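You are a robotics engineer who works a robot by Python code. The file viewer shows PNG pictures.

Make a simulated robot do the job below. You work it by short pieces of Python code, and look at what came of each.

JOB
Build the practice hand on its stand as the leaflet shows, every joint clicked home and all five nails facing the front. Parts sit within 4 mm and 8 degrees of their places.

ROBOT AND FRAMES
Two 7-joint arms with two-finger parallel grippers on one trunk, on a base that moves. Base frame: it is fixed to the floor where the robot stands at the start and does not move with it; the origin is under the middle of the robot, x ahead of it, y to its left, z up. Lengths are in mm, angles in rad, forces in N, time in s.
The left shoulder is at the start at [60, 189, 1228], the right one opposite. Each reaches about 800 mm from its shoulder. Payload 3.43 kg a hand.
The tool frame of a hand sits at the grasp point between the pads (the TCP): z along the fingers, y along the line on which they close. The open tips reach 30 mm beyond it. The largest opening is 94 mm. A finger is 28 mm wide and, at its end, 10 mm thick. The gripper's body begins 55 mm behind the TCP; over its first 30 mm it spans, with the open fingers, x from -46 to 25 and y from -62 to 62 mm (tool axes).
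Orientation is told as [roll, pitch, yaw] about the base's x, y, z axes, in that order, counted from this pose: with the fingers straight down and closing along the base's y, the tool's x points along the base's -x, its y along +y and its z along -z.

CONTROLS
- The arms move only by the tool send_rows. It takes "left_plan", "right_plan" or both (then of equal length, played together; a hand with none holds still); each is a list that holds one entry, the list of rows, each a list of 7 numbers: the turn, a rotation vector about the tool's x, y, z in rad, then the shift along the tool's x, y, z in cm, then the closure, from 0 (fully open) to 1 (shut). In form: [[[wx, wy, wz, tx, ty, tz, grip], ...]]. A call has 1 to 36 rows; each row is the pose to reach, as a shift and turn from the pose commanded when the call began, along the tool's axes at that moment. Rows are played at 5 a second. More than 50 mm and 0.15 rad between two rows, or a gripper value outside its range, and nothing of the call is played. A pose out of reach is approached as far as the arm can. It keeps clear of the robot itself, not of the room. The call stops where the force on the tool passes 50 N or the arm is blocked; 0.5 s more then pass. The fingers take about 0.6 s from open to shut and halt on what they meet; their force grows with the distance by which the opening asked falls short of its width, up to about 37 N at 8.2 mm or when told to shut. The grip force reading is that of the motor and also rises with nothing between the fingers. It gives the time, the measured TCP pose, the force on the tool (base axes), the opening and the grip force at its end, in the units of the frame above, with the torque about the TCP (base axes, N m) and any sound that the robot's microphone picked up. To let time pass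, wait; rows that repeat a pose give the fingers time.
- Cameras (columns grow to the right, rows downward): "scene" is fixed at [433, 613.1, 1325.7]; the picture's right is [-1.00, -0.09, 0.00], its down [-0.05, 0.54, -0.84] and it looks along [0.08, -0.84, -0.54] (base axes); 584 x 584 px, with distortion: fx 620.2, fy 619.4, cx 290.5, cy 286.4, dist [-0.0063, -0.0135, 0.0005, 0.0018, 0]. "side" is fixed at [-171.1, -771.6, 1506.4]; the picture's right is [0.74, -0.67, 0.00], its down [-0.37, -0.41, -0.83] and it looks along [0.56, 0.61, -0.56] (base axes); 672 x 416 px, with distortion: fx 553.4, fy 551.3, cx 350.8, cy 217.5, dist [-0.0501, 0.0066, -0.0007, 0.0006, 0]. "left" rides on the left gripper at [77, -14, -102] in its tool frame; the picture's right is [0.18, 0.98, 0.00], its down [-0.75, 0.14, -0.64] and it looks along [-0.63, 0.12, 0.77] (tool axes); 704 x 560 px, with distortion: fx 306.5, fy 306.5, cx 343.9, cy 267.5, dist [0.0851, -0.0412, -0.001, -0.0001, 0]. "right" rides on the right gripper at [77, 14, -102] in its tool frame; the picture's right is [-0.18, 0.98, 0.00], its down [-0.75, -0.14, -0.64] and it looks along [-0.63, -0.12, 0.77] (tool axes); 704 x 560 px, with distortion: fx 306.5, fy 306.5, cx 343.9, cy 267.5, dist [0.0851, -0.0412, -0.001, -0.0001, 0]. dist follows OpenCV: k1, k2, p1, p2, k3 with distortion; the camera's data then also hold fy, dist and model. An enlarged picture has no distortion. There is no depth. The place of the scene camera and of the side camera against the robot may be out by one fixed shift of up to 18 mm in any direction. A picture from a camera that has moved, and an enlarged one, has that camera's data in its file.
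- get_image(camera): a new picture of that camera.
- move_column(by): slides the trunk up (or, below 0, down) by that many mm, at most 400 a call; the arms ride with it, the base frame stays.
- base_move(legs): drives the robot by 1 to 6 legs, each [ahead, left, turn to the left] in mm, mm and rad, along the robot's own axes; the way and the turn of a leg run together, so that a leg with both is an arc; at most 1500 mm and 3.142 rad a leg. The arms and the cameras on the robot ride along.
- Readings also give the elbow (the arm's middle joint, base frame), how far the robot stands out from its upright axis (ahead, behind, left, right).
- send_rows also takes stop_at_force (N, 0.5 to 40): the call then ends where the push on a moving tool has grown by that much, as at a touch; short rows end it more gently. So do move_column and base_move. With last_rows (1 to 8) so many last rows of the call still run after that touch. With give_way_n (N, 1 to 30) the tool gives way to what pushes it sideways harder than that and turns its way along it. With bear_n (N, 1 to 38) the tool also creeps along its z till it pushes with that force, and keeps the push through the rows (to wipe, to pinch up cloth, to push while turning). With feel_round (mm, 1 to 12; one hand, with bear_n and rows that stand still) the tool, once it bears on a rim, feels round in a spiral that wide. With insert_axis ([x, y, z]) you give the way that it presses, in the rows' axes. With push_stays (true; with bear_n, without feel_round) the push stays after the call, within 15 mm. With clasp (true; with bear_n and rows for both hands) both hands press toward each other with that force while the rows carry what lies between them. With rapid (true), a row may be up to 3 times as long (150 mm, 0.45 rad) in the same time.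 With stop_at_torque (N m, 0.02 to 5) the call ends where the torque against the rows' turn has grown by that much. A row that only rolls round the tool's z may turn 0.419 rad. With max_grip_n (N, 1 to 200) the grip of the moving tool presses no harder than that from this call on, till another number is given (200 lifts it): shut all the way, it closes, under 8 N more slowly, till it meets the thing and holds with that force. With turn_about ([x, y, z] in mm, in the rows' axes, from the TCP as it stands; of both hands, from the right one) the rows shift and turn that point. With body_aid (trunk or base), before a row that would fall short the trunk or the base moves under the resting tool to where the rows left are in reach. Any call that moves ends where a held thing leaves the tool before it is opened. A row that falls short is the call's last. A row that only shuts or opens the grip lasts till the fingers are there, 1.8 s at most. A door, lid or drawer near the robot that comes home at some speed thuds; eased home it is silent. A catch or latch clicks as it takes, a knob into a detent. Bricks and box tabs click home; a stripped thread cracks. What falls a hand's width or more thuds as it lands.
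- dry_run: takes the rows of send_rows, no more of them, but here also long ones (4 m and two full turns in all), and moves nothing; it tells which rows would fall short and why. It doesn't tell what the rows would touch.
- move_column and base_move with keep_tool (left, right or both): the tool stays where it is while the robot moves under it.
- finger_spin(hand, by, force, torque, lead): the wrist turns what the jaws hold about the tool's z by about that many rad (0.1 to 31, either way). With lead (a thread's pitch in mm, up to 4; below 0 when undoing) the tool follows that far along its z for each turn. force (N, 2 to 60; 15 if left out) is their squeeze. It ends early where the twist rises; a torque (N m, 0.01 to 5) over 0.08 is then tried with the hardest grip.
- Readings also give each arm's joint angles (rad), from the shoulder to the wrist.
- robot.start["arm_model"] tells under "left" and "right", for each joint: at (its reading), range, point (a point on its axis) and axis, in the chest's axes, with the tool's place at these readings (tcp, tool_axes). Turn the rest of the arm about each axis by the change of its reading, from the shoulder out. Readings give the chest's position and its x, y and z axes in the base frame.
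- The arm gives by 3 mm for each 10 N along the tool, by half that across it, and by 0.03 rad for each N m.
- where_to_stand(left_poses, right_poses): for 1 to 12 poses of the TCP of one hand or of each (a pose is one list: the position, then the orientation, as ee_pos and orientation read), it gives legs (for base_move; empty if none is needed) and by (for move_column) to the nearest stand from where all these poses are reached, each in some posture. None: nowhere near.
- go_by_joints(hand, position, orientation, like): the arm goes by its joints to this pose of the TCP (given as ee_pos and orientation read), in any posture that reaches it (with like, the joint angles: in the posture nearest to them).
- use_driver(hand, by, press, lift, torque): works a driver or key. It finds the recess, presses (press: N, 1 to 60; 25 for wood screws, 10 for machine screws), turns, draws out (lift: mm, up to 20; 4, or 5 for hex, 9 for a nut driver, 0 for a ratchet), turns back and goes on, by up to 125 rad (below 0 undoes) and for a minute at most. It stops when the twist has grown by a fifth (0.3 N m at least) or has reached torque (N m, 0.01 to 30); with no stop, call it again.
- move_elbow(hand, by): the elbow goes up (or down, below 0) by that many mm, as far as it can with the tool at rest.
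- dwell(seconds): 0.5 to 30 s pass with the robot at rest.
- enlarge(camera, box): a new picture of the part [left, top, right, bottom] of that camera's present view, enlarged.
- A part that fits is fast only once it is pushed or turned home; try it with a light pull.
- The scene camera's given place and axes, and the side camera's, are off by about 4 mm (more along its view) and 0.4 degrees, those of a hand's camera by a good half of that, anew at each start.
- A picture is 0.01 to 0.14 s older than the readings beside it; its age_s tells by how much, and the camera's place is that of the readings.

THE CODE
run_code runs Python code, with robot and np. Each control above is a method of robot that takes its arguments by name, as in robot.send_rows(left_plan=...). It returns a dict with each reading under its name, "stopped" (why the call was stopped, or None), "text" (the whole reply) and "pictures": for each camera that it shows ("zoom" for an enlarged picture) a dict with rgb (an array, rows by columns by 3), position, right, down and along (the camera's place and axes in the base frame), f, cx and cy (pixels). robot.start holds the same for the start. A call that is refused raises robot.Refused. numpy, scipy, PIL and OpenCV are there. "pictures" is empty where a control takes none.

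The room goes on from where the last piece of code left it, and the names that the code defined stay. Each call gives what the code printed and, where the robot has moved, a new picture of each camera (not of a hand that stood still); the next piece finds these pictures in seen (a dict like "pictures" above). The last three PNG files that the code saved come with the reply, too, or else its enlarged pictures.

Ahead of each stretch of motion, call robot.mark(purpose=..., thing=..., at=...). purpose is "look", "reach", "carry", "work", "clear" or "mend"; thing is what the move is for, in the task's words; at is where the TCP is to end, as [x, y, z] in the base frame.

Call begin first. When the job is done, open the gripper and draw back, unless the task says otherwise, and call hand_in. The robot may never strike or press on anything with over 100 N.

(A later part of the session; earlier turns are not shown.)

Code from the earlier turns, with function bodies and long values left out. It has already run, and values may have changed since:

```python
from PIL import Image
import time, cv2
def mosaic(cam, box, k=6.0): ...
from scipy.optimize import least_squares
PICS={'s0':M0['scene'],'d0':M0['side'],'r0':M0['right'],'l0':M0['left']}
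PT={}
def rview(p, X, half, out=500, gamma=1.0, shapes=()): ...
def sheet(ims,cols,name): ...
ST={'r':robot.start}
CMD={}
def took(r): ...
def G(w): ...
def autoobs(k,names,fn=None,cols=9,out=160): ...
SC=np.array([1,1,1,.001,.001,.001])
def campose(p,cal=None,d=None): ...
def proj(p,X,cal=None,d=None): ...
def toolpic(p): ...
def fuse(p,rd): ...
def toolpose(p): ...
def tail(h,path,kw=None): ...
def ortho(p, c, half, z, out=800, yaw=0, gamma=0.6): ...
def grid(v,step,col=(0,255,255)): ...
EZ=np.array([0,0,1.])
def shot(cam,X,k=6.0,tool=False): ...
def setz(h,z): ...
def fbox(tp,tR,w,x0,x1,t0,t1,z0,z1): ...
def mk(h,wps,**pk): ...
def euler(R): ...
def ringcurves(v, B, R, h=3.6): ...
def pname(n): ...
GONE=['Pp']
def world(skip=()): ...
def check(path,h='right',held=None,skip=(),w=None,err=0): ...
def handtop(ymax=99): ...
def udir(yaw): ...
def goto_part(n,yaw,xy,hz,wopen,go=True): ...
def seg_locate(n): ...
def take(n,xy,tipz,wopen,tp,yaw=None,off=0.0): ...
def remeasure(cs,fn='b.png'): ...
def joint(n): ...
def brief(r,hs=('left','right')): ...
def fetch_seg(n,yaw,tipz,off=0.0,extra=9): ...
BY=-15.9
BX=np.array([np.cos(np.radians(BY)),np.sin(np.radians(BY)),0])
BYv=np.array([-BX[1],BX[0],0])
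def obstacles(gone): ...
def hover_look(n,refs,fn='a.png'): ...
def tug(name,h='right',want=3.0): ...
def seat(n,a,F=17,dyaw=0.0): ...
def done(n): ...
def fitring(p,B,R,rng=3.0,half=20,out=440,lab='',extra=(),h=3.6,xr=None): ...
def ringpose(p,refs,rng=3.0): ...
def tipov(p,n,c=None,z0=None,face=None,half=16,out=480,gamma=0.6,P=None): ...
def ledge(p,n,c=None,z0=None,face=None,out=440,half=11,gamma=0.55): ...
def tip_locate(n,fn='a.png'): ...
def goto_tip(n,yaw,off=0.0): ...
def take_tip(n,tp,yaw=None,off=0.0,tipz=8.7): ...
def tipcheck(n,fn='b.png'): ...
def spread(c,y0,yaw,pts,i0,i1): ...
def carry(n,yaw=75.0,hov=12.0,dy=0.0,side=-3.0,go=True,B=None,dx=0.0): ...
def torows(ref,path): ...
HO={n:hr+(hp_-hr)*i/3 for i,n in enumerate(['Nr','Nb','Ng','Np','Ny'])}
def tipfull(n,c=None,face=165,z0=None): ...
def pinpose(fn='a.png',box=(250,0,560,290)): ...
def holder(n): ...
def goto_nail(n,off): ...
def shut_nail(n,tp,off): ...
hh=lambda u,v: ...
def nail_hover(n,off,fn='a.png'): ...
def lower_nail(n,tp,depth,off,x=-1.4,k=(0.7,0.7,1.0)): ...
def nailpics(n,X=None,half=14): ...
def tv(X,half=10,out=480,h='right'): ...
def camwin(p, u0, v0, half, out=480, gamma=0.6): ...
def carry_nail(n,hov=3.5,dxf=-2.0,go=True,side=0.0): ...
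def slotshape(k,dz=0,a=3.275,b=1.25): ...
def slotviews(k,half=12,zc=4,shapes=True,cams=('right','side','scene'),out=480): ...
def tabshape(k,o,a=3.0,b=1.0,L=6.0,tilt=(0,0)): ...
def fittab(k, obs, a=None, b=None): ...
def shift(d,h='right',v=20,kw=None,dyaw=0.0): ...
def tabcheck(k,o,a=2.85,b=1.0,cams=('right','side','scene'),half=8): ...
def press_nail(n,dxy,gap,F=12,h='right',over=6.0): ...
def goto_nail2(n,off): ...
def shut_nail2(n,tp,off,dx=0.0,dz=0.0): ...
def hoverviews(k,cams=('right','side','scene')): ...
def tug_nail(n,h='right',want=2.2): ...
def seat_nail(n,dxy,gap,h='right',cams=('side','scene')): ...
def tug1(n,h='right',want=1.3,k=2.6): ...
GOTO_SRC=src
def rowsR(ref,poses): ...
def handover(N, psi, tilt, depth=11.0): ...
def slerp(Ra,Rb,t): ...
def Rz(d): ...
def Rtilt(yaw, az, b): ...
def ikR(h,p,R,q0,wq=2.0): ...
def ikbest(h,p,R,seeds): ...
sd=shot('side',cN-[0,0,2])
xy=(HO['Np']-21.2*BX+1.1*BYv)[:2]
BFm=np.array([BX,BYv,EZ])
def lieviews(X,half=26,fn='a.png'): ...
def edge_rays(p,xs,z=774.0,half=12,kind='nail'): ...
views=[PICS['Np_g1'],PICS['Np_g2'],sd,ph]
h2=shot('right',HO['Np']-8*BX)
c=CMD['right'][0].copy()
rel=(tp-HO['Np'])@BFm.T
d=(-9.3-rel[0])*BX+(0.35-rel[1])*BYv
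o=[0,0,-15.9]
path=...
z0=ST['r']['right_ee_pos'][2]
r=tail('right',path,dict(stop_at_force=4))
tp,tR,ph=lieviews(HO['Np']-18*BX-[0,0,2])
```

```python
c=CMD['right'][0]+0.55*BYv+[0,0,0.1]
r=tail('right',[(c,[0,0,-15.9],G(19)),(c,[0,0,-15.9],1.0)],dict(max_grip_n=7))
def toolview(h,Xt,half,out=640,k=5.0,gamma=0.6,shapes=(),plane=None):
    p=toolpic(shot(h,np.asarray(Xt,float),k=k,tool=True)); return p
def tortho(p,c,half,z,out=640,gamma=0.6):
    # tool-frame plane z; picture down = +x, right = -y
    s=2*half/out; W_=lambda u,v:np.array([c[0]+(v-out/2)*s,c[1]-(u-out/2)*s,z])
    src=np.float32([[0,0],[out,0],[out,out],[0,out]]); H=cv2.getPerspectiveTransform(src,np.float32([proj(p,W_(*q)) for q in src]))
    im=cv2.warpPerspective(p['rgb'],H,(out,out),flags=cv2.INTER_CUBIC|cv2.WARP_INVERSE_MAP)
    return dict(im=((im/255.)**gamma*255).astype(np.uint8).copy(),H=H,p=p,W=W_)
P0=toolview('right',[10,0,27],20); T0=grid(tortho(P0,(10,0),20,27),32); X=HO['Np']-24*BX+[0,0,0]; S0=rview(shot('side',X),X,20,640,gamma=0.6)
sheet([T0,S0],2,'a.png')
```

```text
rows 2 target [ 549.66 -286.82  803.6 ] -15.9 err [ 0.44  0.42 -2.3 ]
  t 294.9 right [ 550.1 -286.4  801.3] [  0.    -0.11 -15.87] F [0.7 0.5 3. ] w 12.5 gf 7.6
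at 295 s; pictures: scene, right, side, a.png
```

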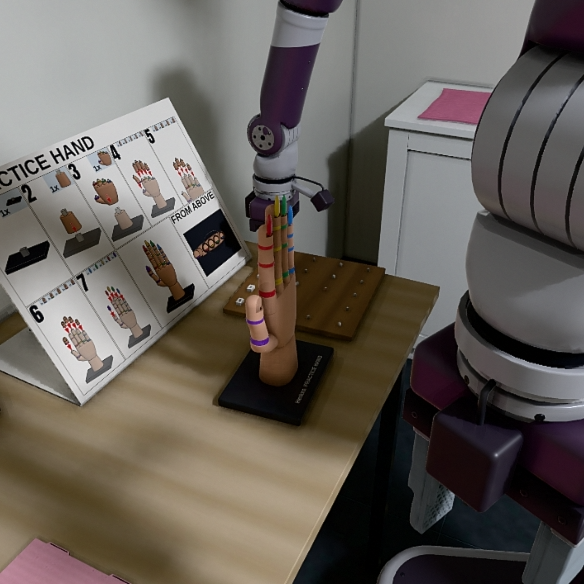

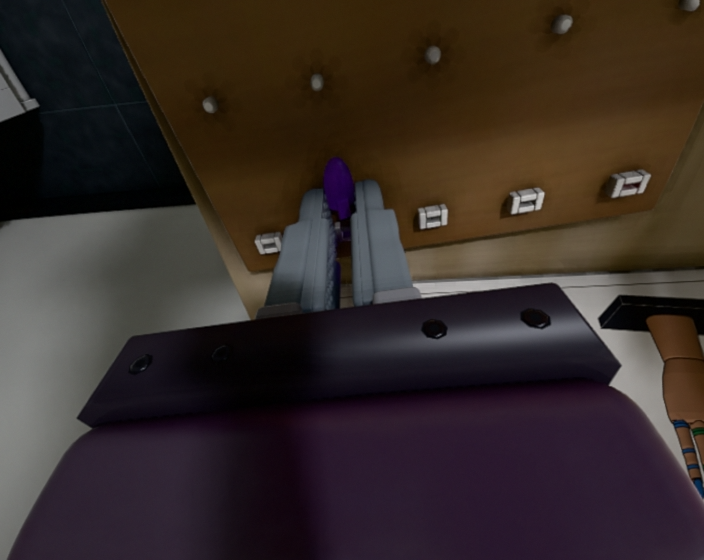

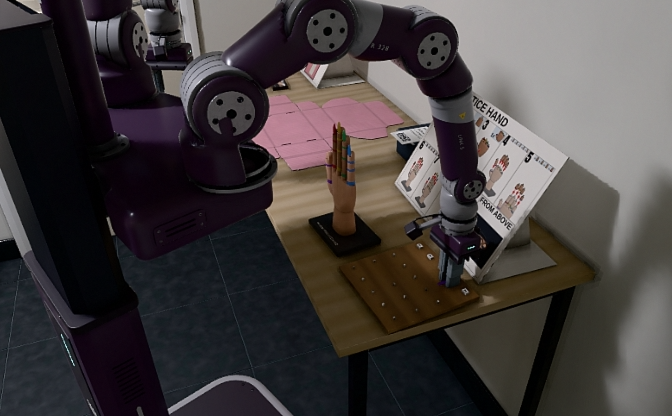

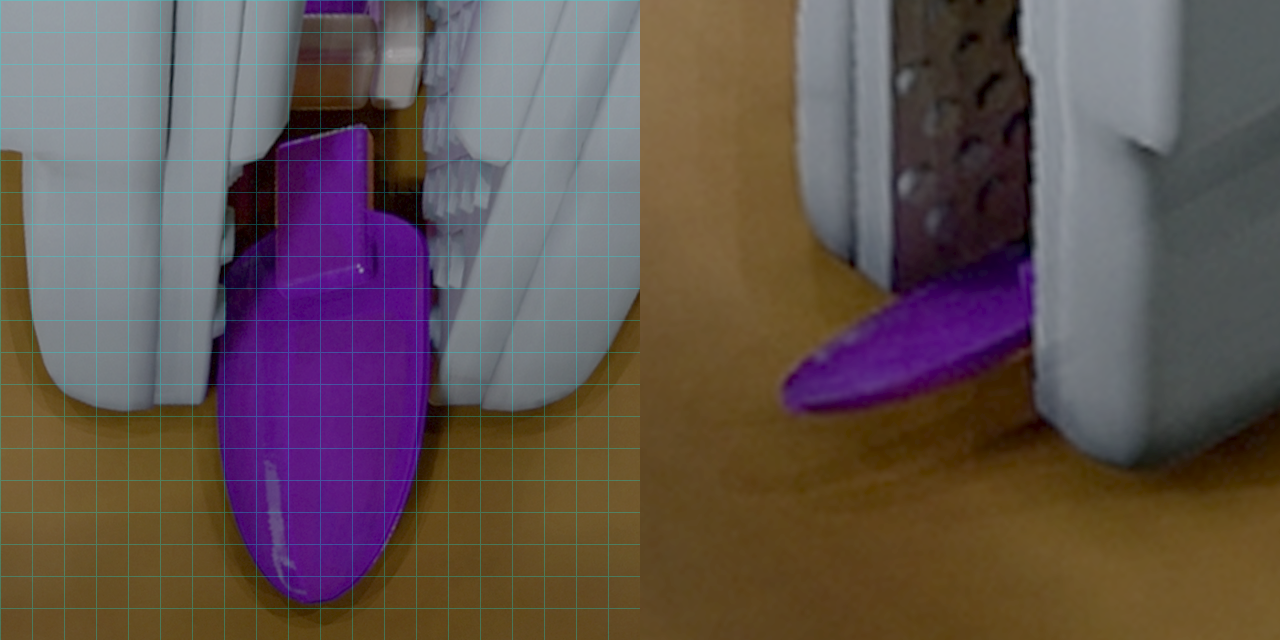

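```python
def edgeviews(Xw):
    P=toolview('right',[10,0,27],20); T=grid(tortho(P,(10,0),20,27,out=560),28); S_=rview(shot('side',Xw),Xw,20,560,gamma=0.6); return [T,S_]
E0=edgeviews(X)
c=CMD['right'][0].copy(); o=[0,0,-15.9]
robot.mark(purpose='mend',thing=pname('Np'),at=[float(x) for x in c+[0,0,8]])
r=tail('right',[(c+[0,0,z],o,1.0) for z in(1.0,2.0,2.6,2.6,2.6)])
E1=edgeviews(X); sheet(E0+E1,2,'a.png')
```

```text
rows 5 target [ 549.66 -286.82  806.2 ] -15.9 err [ 0.14  0.42 -3.9 ]
  t 296.0 right [ 549.8 -286.4  802.3] [  0.06  -0.06 -15.87] F [ 0.8 -0.5 -1.1] w 12.5 gf 7.6
at 296 s; pictures: scene, side, a.png
```

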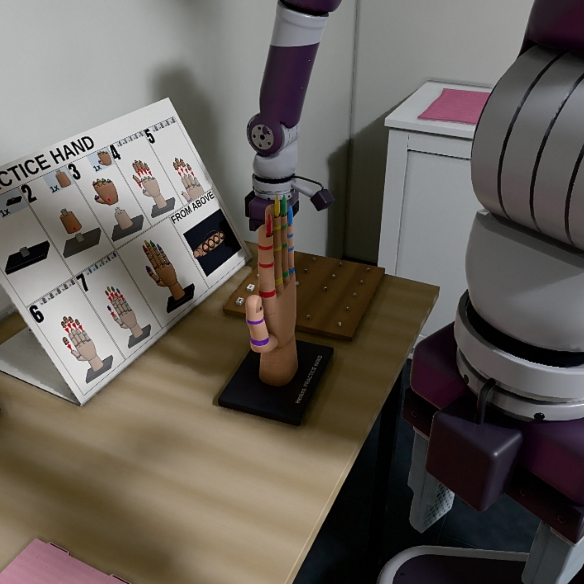

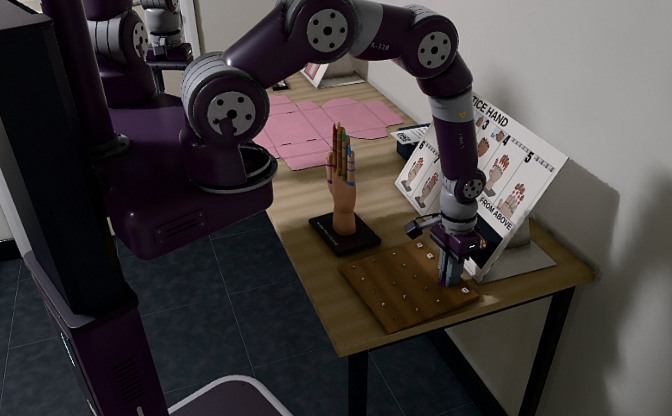

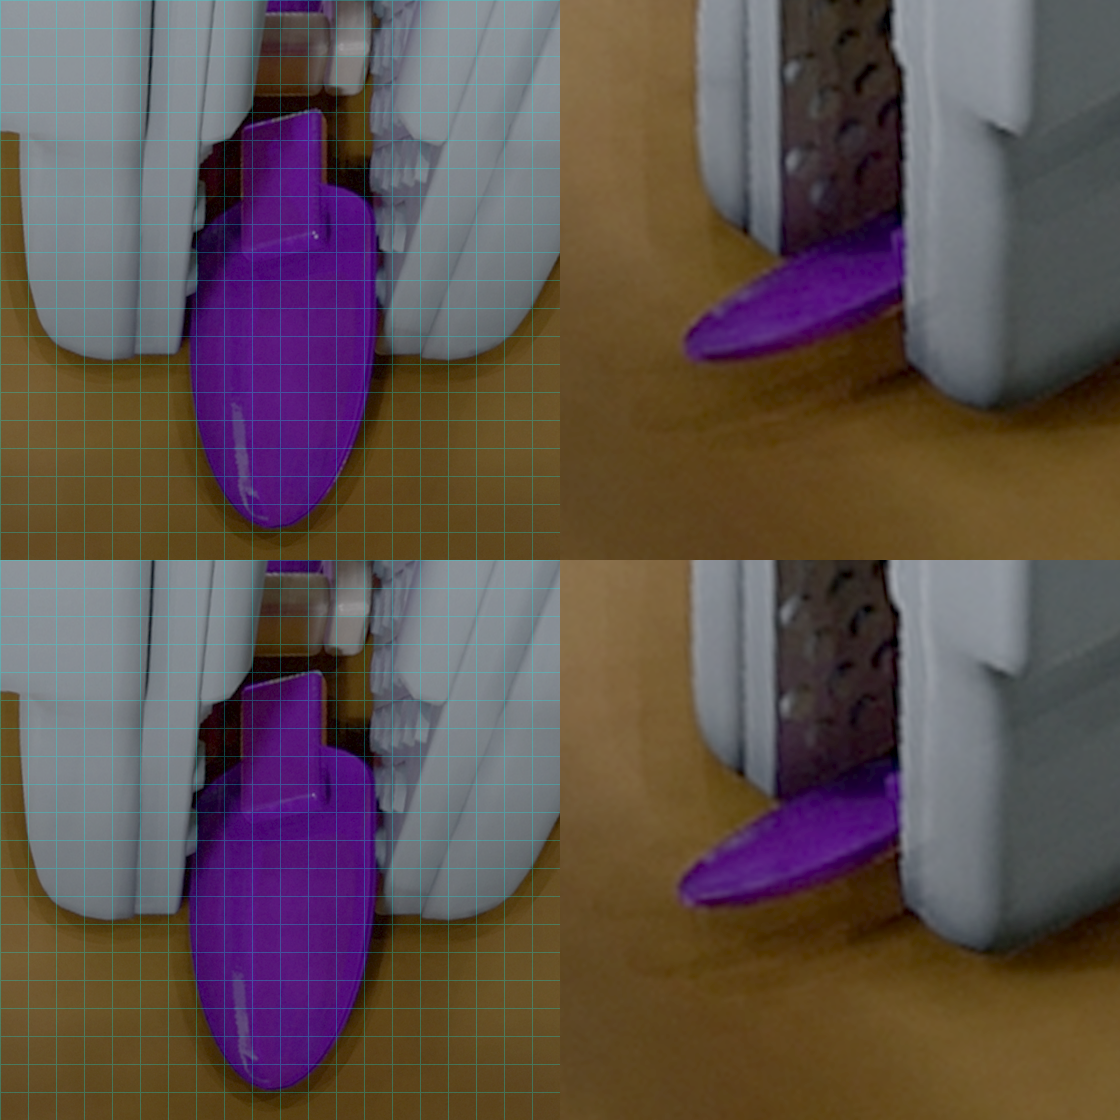

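```python
c=CMD['right'][0].copy(); o=[0,0,-15.9]
robot.mark(purpose='mend',thing=pname('Np'),at=[float(x) for x in tp-12.2*BX+0.9*BYv])
r=tail('right',[(c-[0,0,1.2],o,1.0),(c-[0,0,2.0],o,1.0),(c-[0,0,2.0],o,1.0),(c-[0,0,2.0],o,G(20)),(c-[0,0,2.0],o,G(20))])
c=CMD['right'][0].copy(); d=-12.2*BX+0.5*BYv
r=tail('right',[(c+0.15*d+[0,0,0.9],o,G(20)),(c+0.6*d+[0,0,1.1],o,G(20)),(c+d+[0,0,0.8],o,G(20))])
tp,tR,ph=lieviews(HO['Np']-18*BX-[0,0,2])
```

```text
rows 5 target [ 549.66 -286.82  804.2 ] -15.9 err [ 0.84  1.42 -1.5 ]
  t 297.3 right [ 550.5 -285.4  802.7] [  0.06   0.06 -15.93] F [-0.5  0.7  0.9] w 19.6 gf 0.0
rows 3 target [ 538.06 -283.    805.  ] -15.9 err [ 2.04  0.8  -1.5 ]
  t 298.3 right [ 540.1 -282.2  803.5] [  0.06  -0.06 -15.93] F [ 0.3 -0.7 -0.3] w 19.6 gf 0.1
['pinG', 'pinI', 'pinPg', 'pinPr'] res 0.71 tool rel holder [-21.3    1.2   26.23] tips above board 1.04 tool-cmd [ 0.19  0.24 -3.26] [  0.03  -0.09 -16.05]
at 298 s; pictures: scene, right, side, a.png
```

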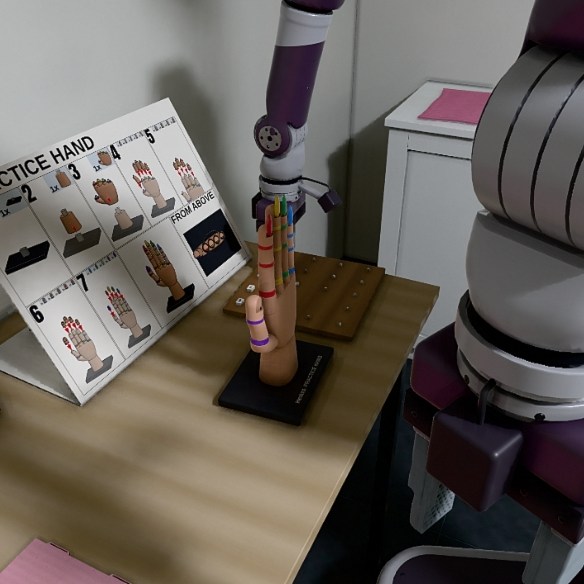

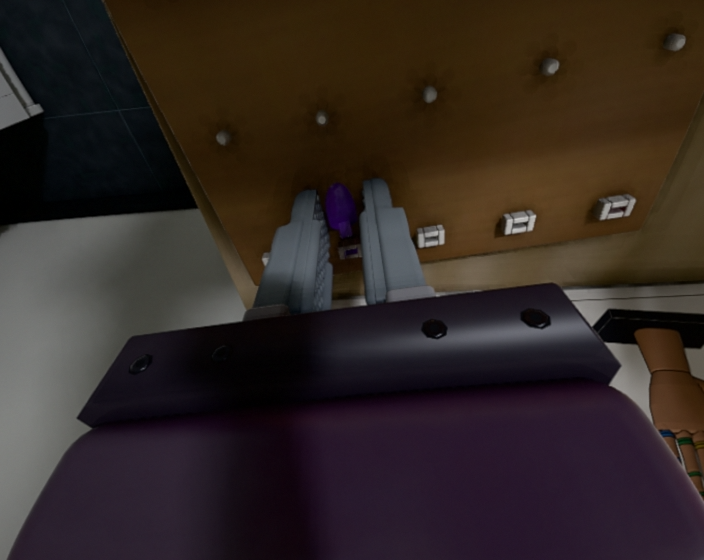

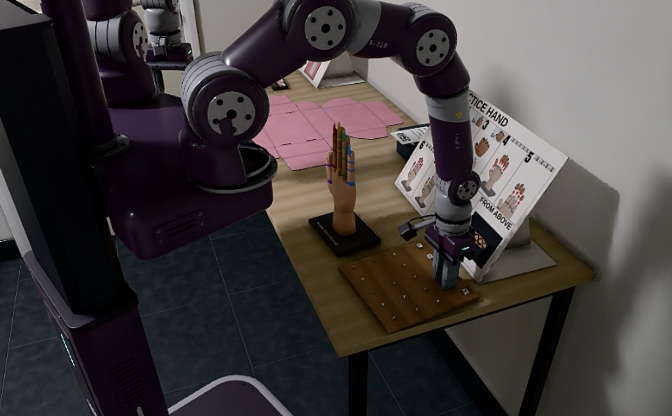

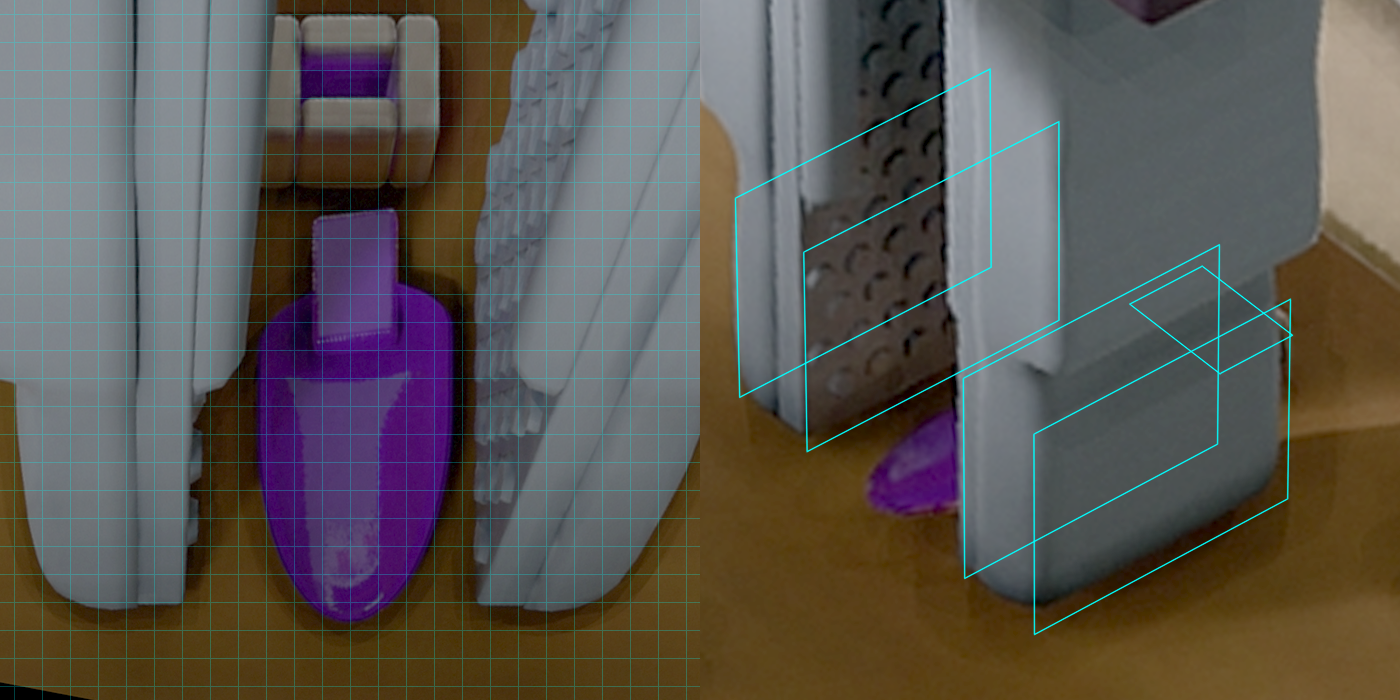

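```python
c=CMD['right'][0]-0.8*BYv-[0,0,1.3]; o=[0,0,-15.9]
r=tail('right',[(c,o,G(18)),(c,o,1.0)],dict(max_grip_n=7))
X=HO['Np']-30*BX
def edgeviews(Xw,c=(0,0),z=27):
    P=toolview('right',[c[0],c[1],z],20,k=4.5); T=grid(tortho(P,c,20,z,out=560),28); S_=rview(shot('side',Xw),Xw,20,560,gamma=0.6); return [T,S_]
E0=edgeviews(X); sheet(E0,2,'a.png')
```

```text
rows 2 target [ 537.84 -283.77  803.7 ] -15.9 err [ 1.46  0.77 -0.9 ]
  t 299.6 right [ 539.3 -283.   802.8] [  0.17  -0.11 -15.93] F [-0.6  2.1  3.2] w 6.0 gf 2.1
at 300 s; pictures: scene, right, side, a.png
```

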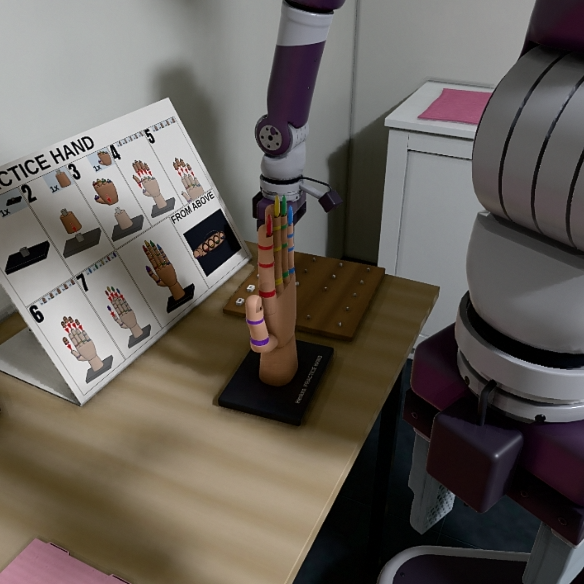

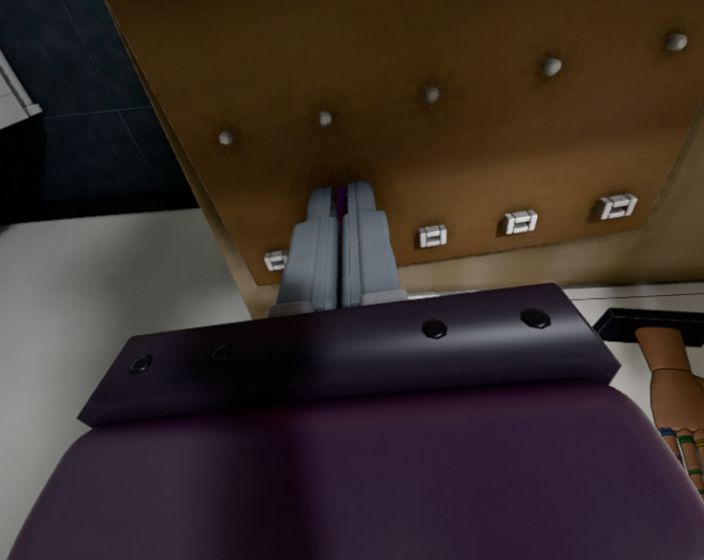

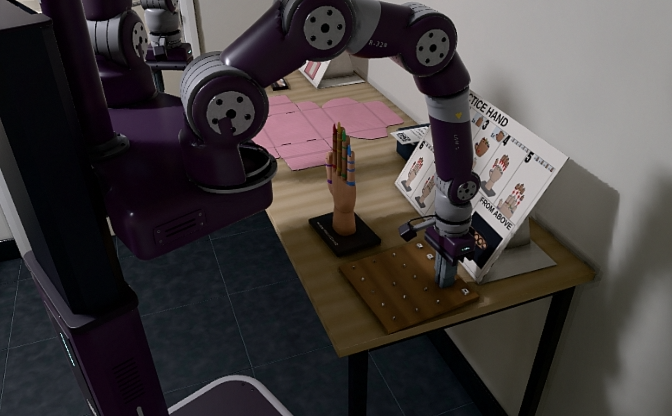

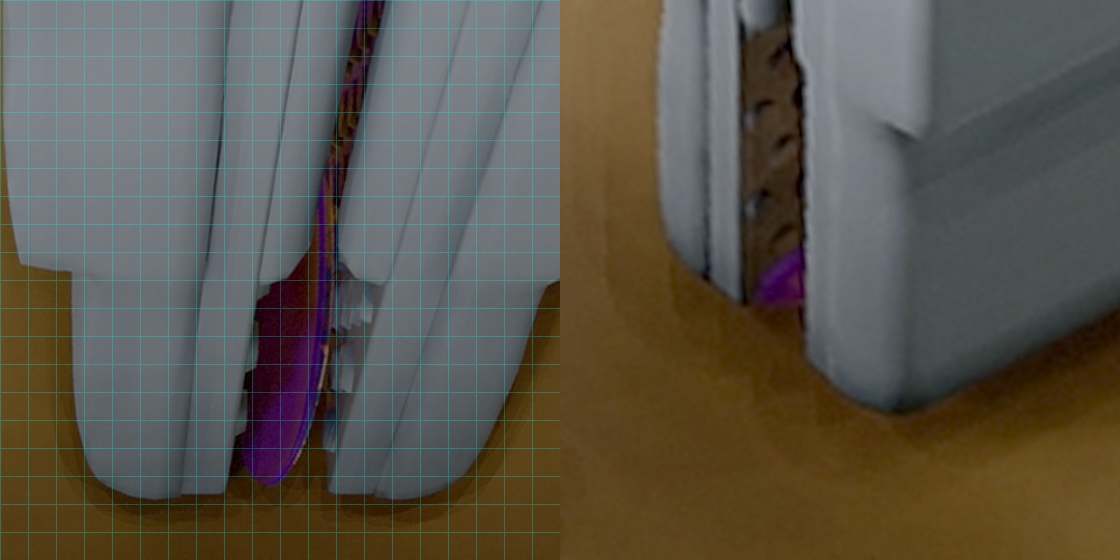

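```python
c=CMD['right'][0]+[0,0,0.7]; o=[0,0,-15.9]
r=tail('right',[(c,o,1.0)]*4,dict(max_grip_n=18))
E1=edgeviews(X); sheet(E0+E1,2,'a.png')
```

```text
rows 4 target [ 537.84 -283.77  804.4 ] -15.9 err [-0.34 -1.03 -3.1 ]
  t 300.3 right [ 537.5 -284.8  801.3] [  0.17  -0.11 -15.93] F [-0.6 -0.6 -0.2] w 0.0 gf 7.0
  | stopped in row 2 (right hand): the held thing left the tool; the commanded pose is now the measured one
at 300 s; pictures: scene, right, side, a.png
```

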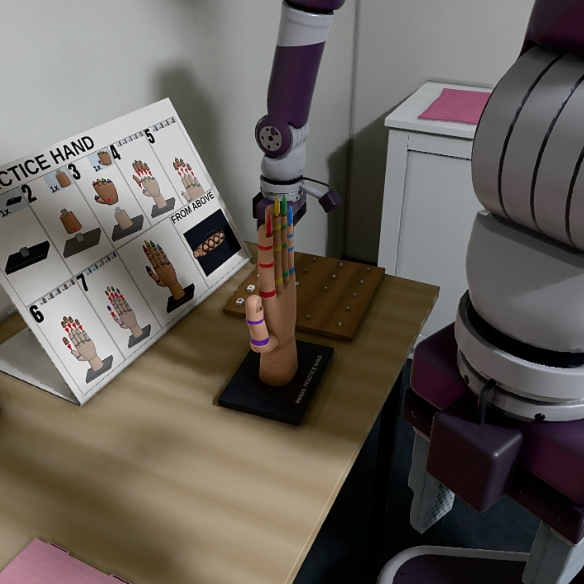

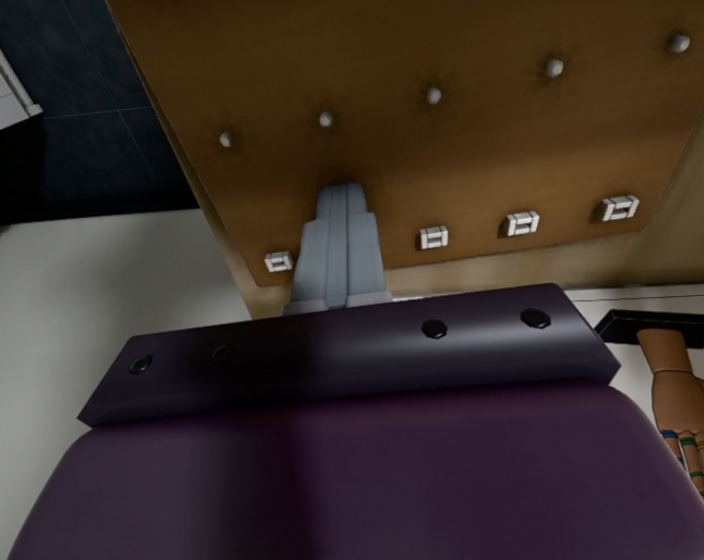

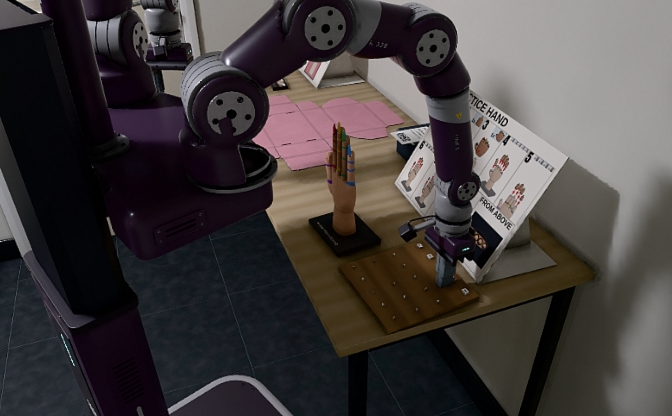

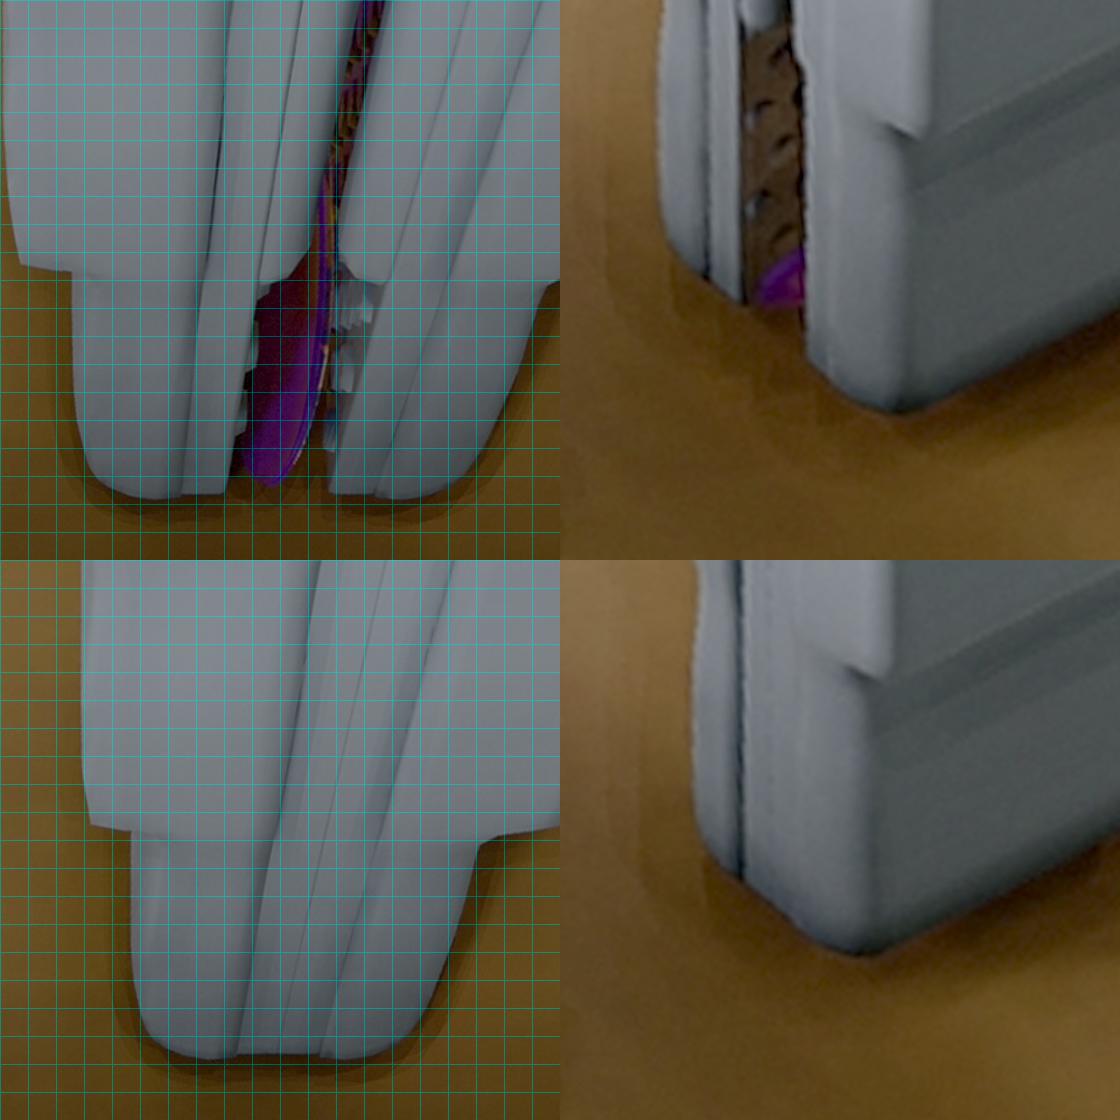

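```python
print(ST['r']['text'].split('\n')[-3:])
ms=mosaic('side',[330,215,510,345],k=4.0); Image.fromarray((((ms['rgb']/255.)**0.6)*255).astype(np.uint8)).save('a.png')
Xc=HO['Np']-15*BX; sheet([rview(shot('side',Xc),Xc,45,900,gamma=0.6)],1,'b.png')
mc=mosaic('scene',[200,230,450,440],k=3.0); Image.fromarray((((mc['rgb']/255.)**0.6)*255).astype(np.uint8)).save('c.png')
```

```text
['chest position: [124.1, 44.9, 1212.5]', 'chest axes: [[1.0, 0.0014, -0.0013], [-0.0014, 1.0, 0.0], [0.0013, 0.0, 1.0]]', 'stopped in row 2 (right hand): the held thing left the tool; the commanded pose is now the measured one']
at 300 s; pictures: a.png, b.png, c.png
```

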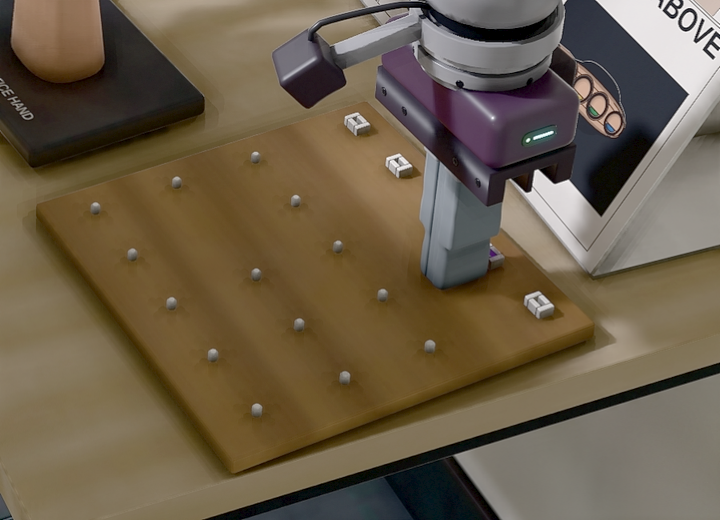

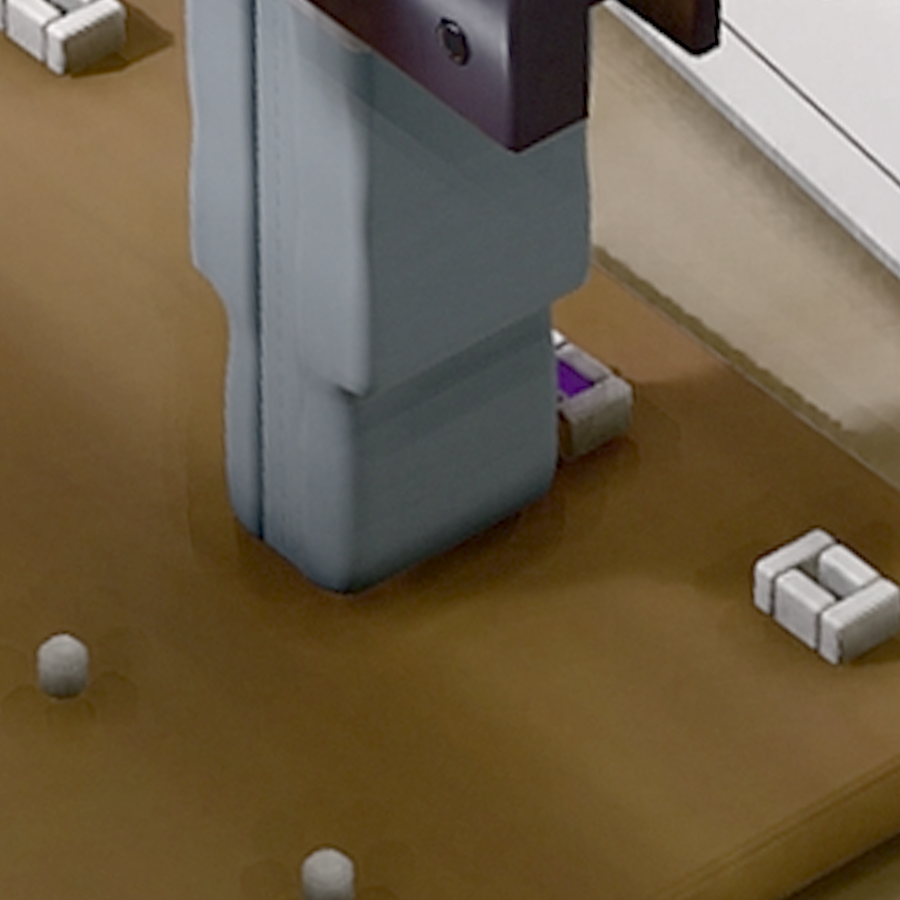

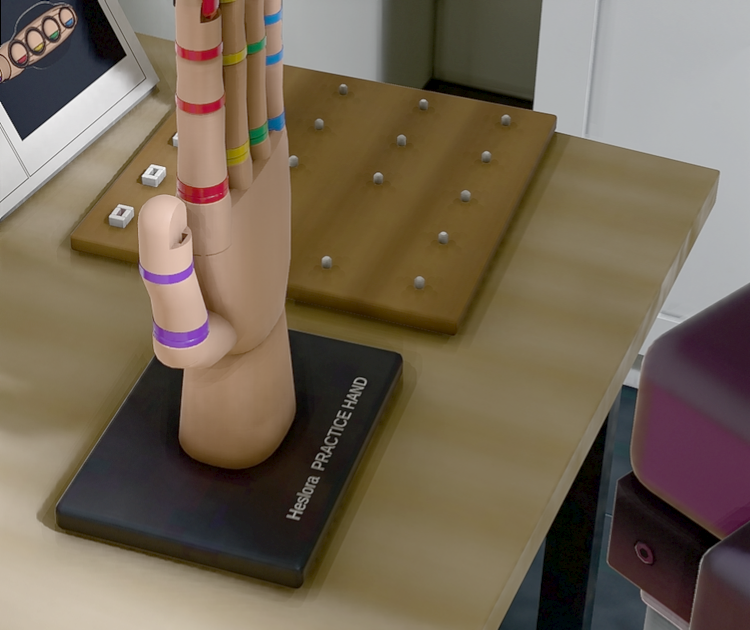

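```python
r=took(robot.dwell(seconds=0.5)); brief(r,('right',))
def g8(p,g=0.55): return (((p['rgb']/255.)**g)*255).astype(np.uint8)
mh=mosaic('right',[0,0,704,330],k=2.0); Image.fromarray(g8(mh)).save('a.png')
ms=mosaic('side',[200,120,672,416],k=2.5); Image.fromarray(g8(ms,0.5)).save('b.png')
P=toolview('right',[0,0,25],20,k=6.0); Image.fromarray(g8(P,0.7)).save('c.png'); print(mh['rgb'].shape,ms['rgb'].shape)
```

```text
t 300.9 right [ 537.5 -284.8  801.3] [  0.17  -0.11 -15.93] F [0.1 0.  0.4] w 0.0 gf 7.4
(681, 1437, 3) (743, 1185, 3)
at 301 s; pictures: scene, side, a.png, b.png, c.png
```

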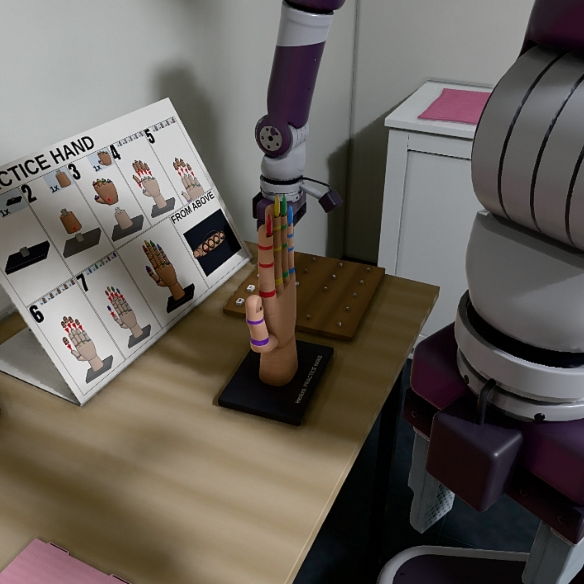

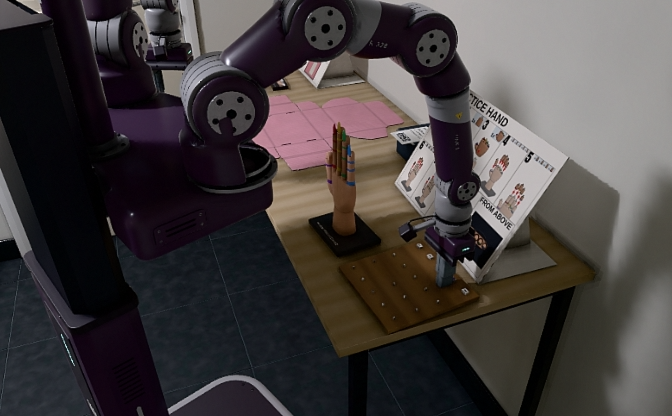

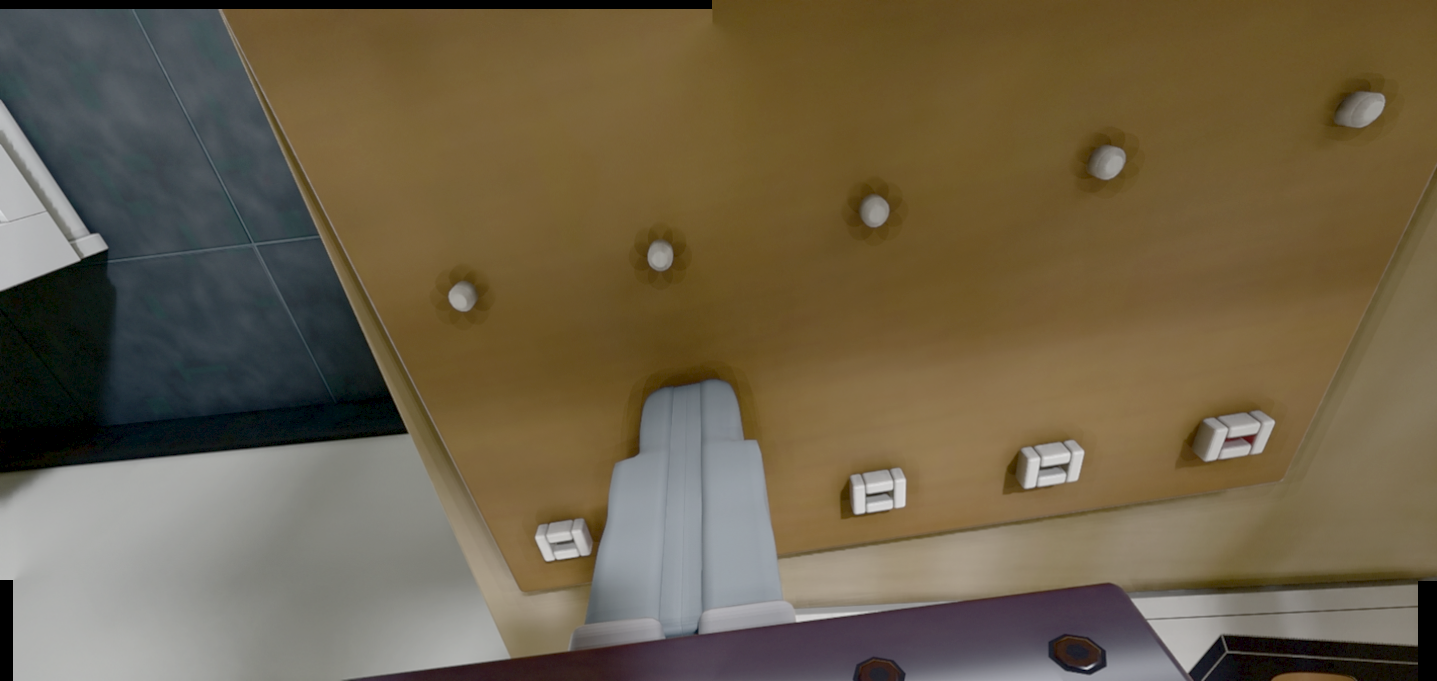

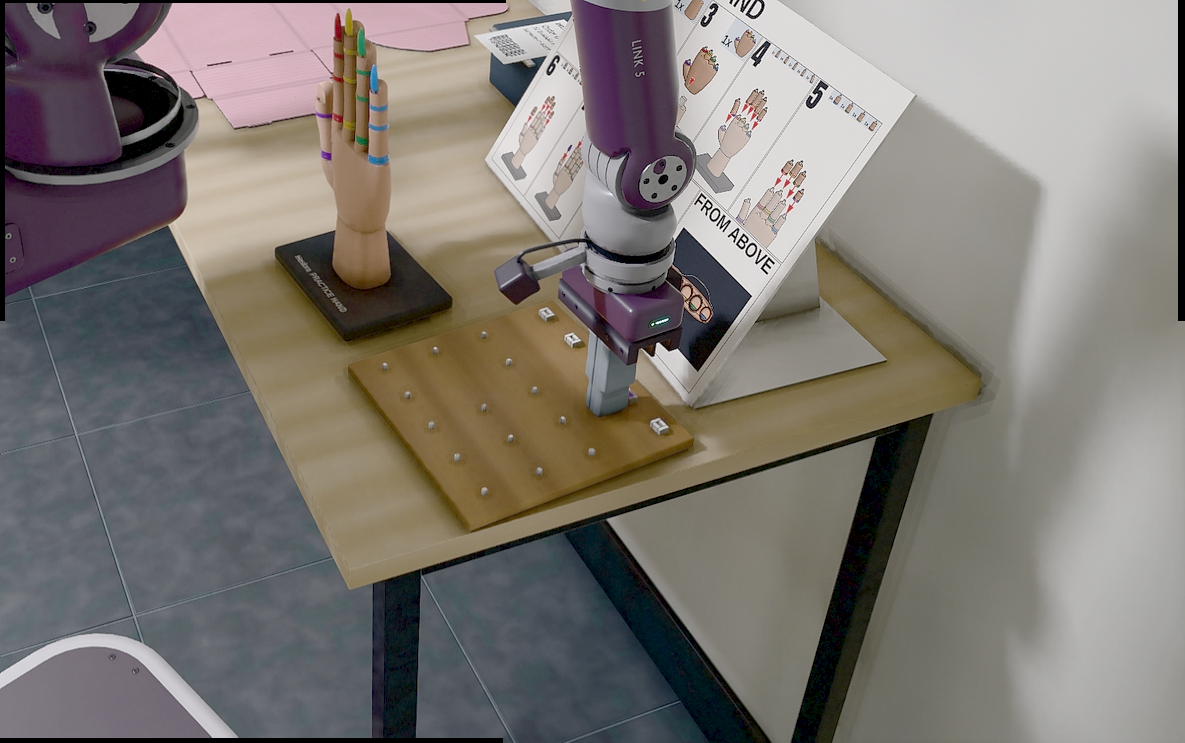

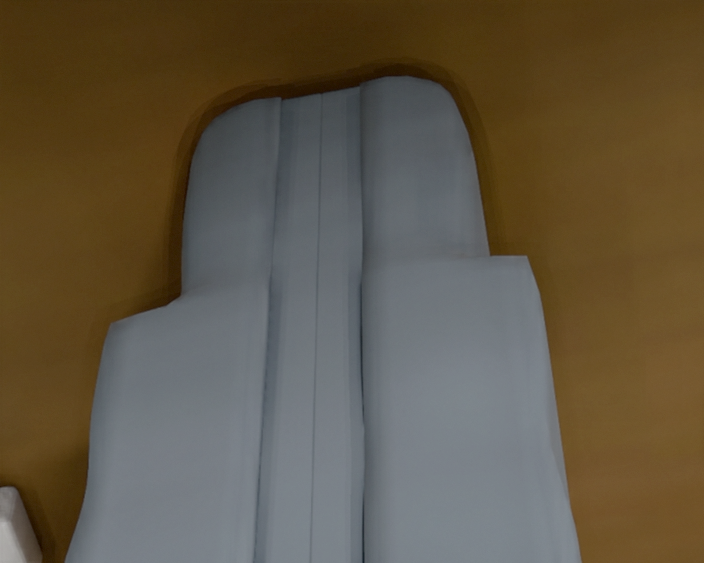

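```python
c=CMD['right'][0]; o=[0,0,-15.9]
robot.mark(purpose='mend',thing=pname('Np'),at=[float(x) for x in tp])
r=tail('right',[(c,o,G(5.5))])
E2=edgeviews(X); P=toolview('right',[0,0,25],20,k=5.0); Image.fromarray(g8(P,0.6)).save('b.png'); sheet(E2,2,'a.png')
```

```text
rows 1 target [ 537.84 -283.77  804.4 ] -15.9 err [-0.44 -1.23 -2.9 ]
  t 301.4 right [ 537.4 -285.   801.5] [  0.17  -0.06 -15.93] F [-0.9  0.4 -0.6] w 5.9 gf 0.0
at 301 s; pictures: scene, right, side, b.png, a.png
```

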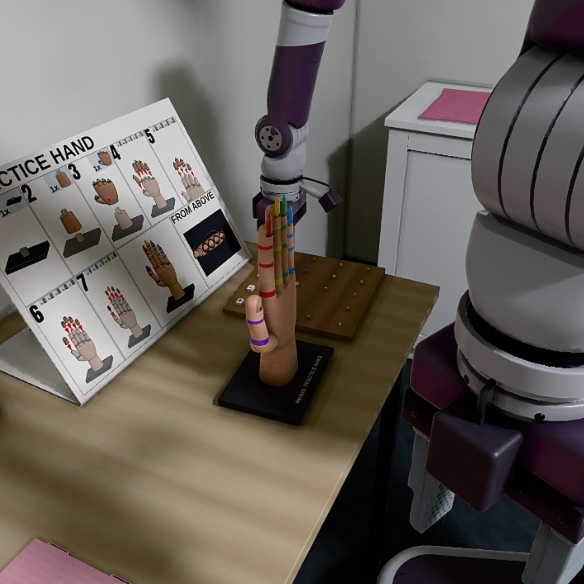

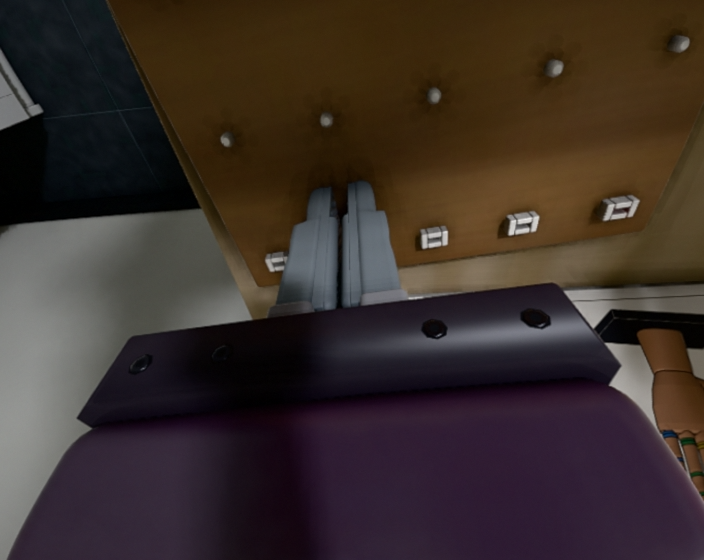

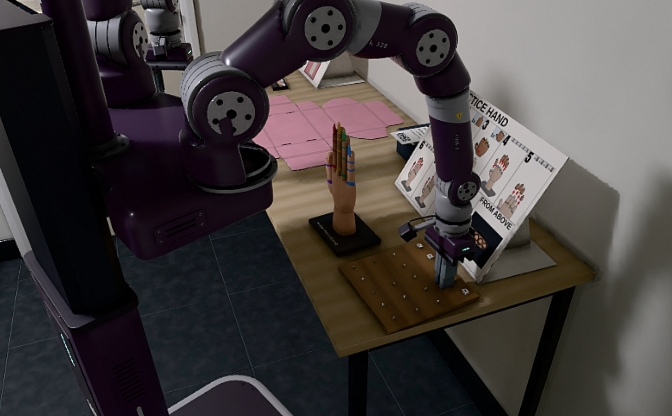

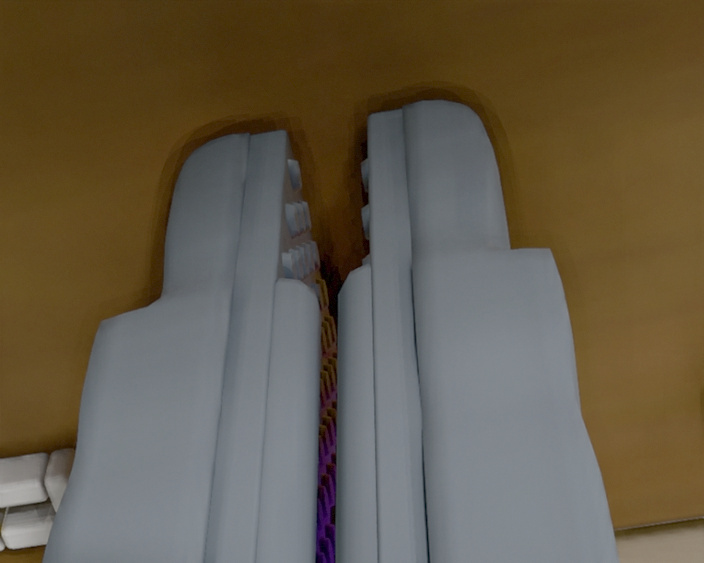

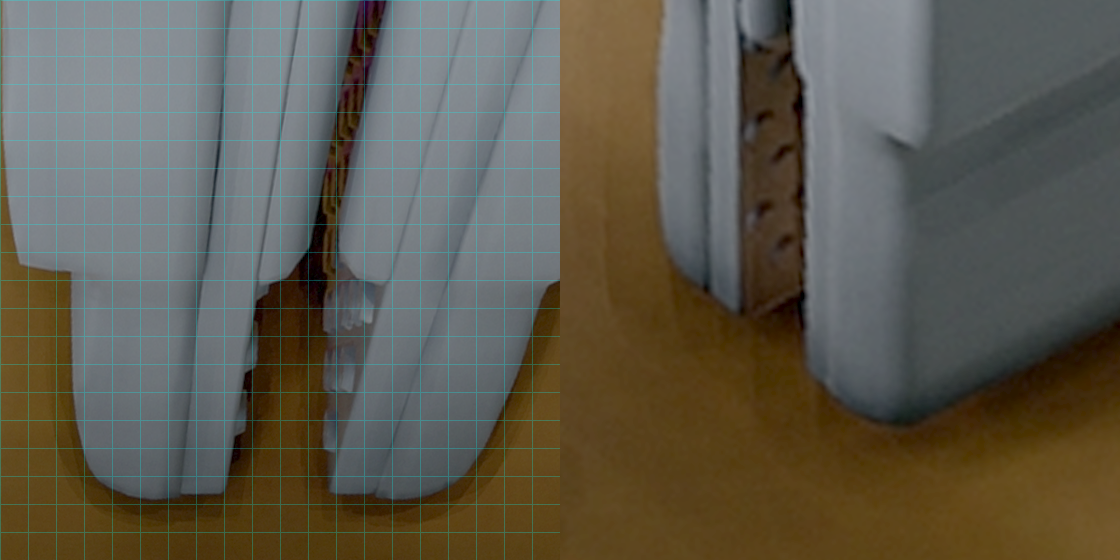

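```python
c=CMD['right'][0].copy()
robot.mark(purpose='mend',thing=pname('Np'),at=[float(x) for x in c+[0,0,45]])
r=tail('right',mk('right',[(c+[0,0,8],-15.9,G(6),25),(c+[0,0,45]+8*BX,-15.9,G(24),90)],blend=4))
Xc=HO['Np']+5*BX; sheet([rview(shot('side',Xc),Xc,55,900,gamma=0.6)],1,'b.png')
mh=mosaic('right',[170,60,530,330],k=3.0); Image.fromarray(g8(mh)).save('a.png')
```

```text
rows 5 target [ 545.54 -285.96  849.4 ] -15.9 err [-0.44  0.46 -3.5 ]
  t 302.9 right [ 545.1 -285.5  845.9] [  0.06  -0.06 -15.93] F [0.7 0.7 0.2] w 23.7 gf 0.0
at 303 s; pictures: scene, right, side, b.png, a.png
```

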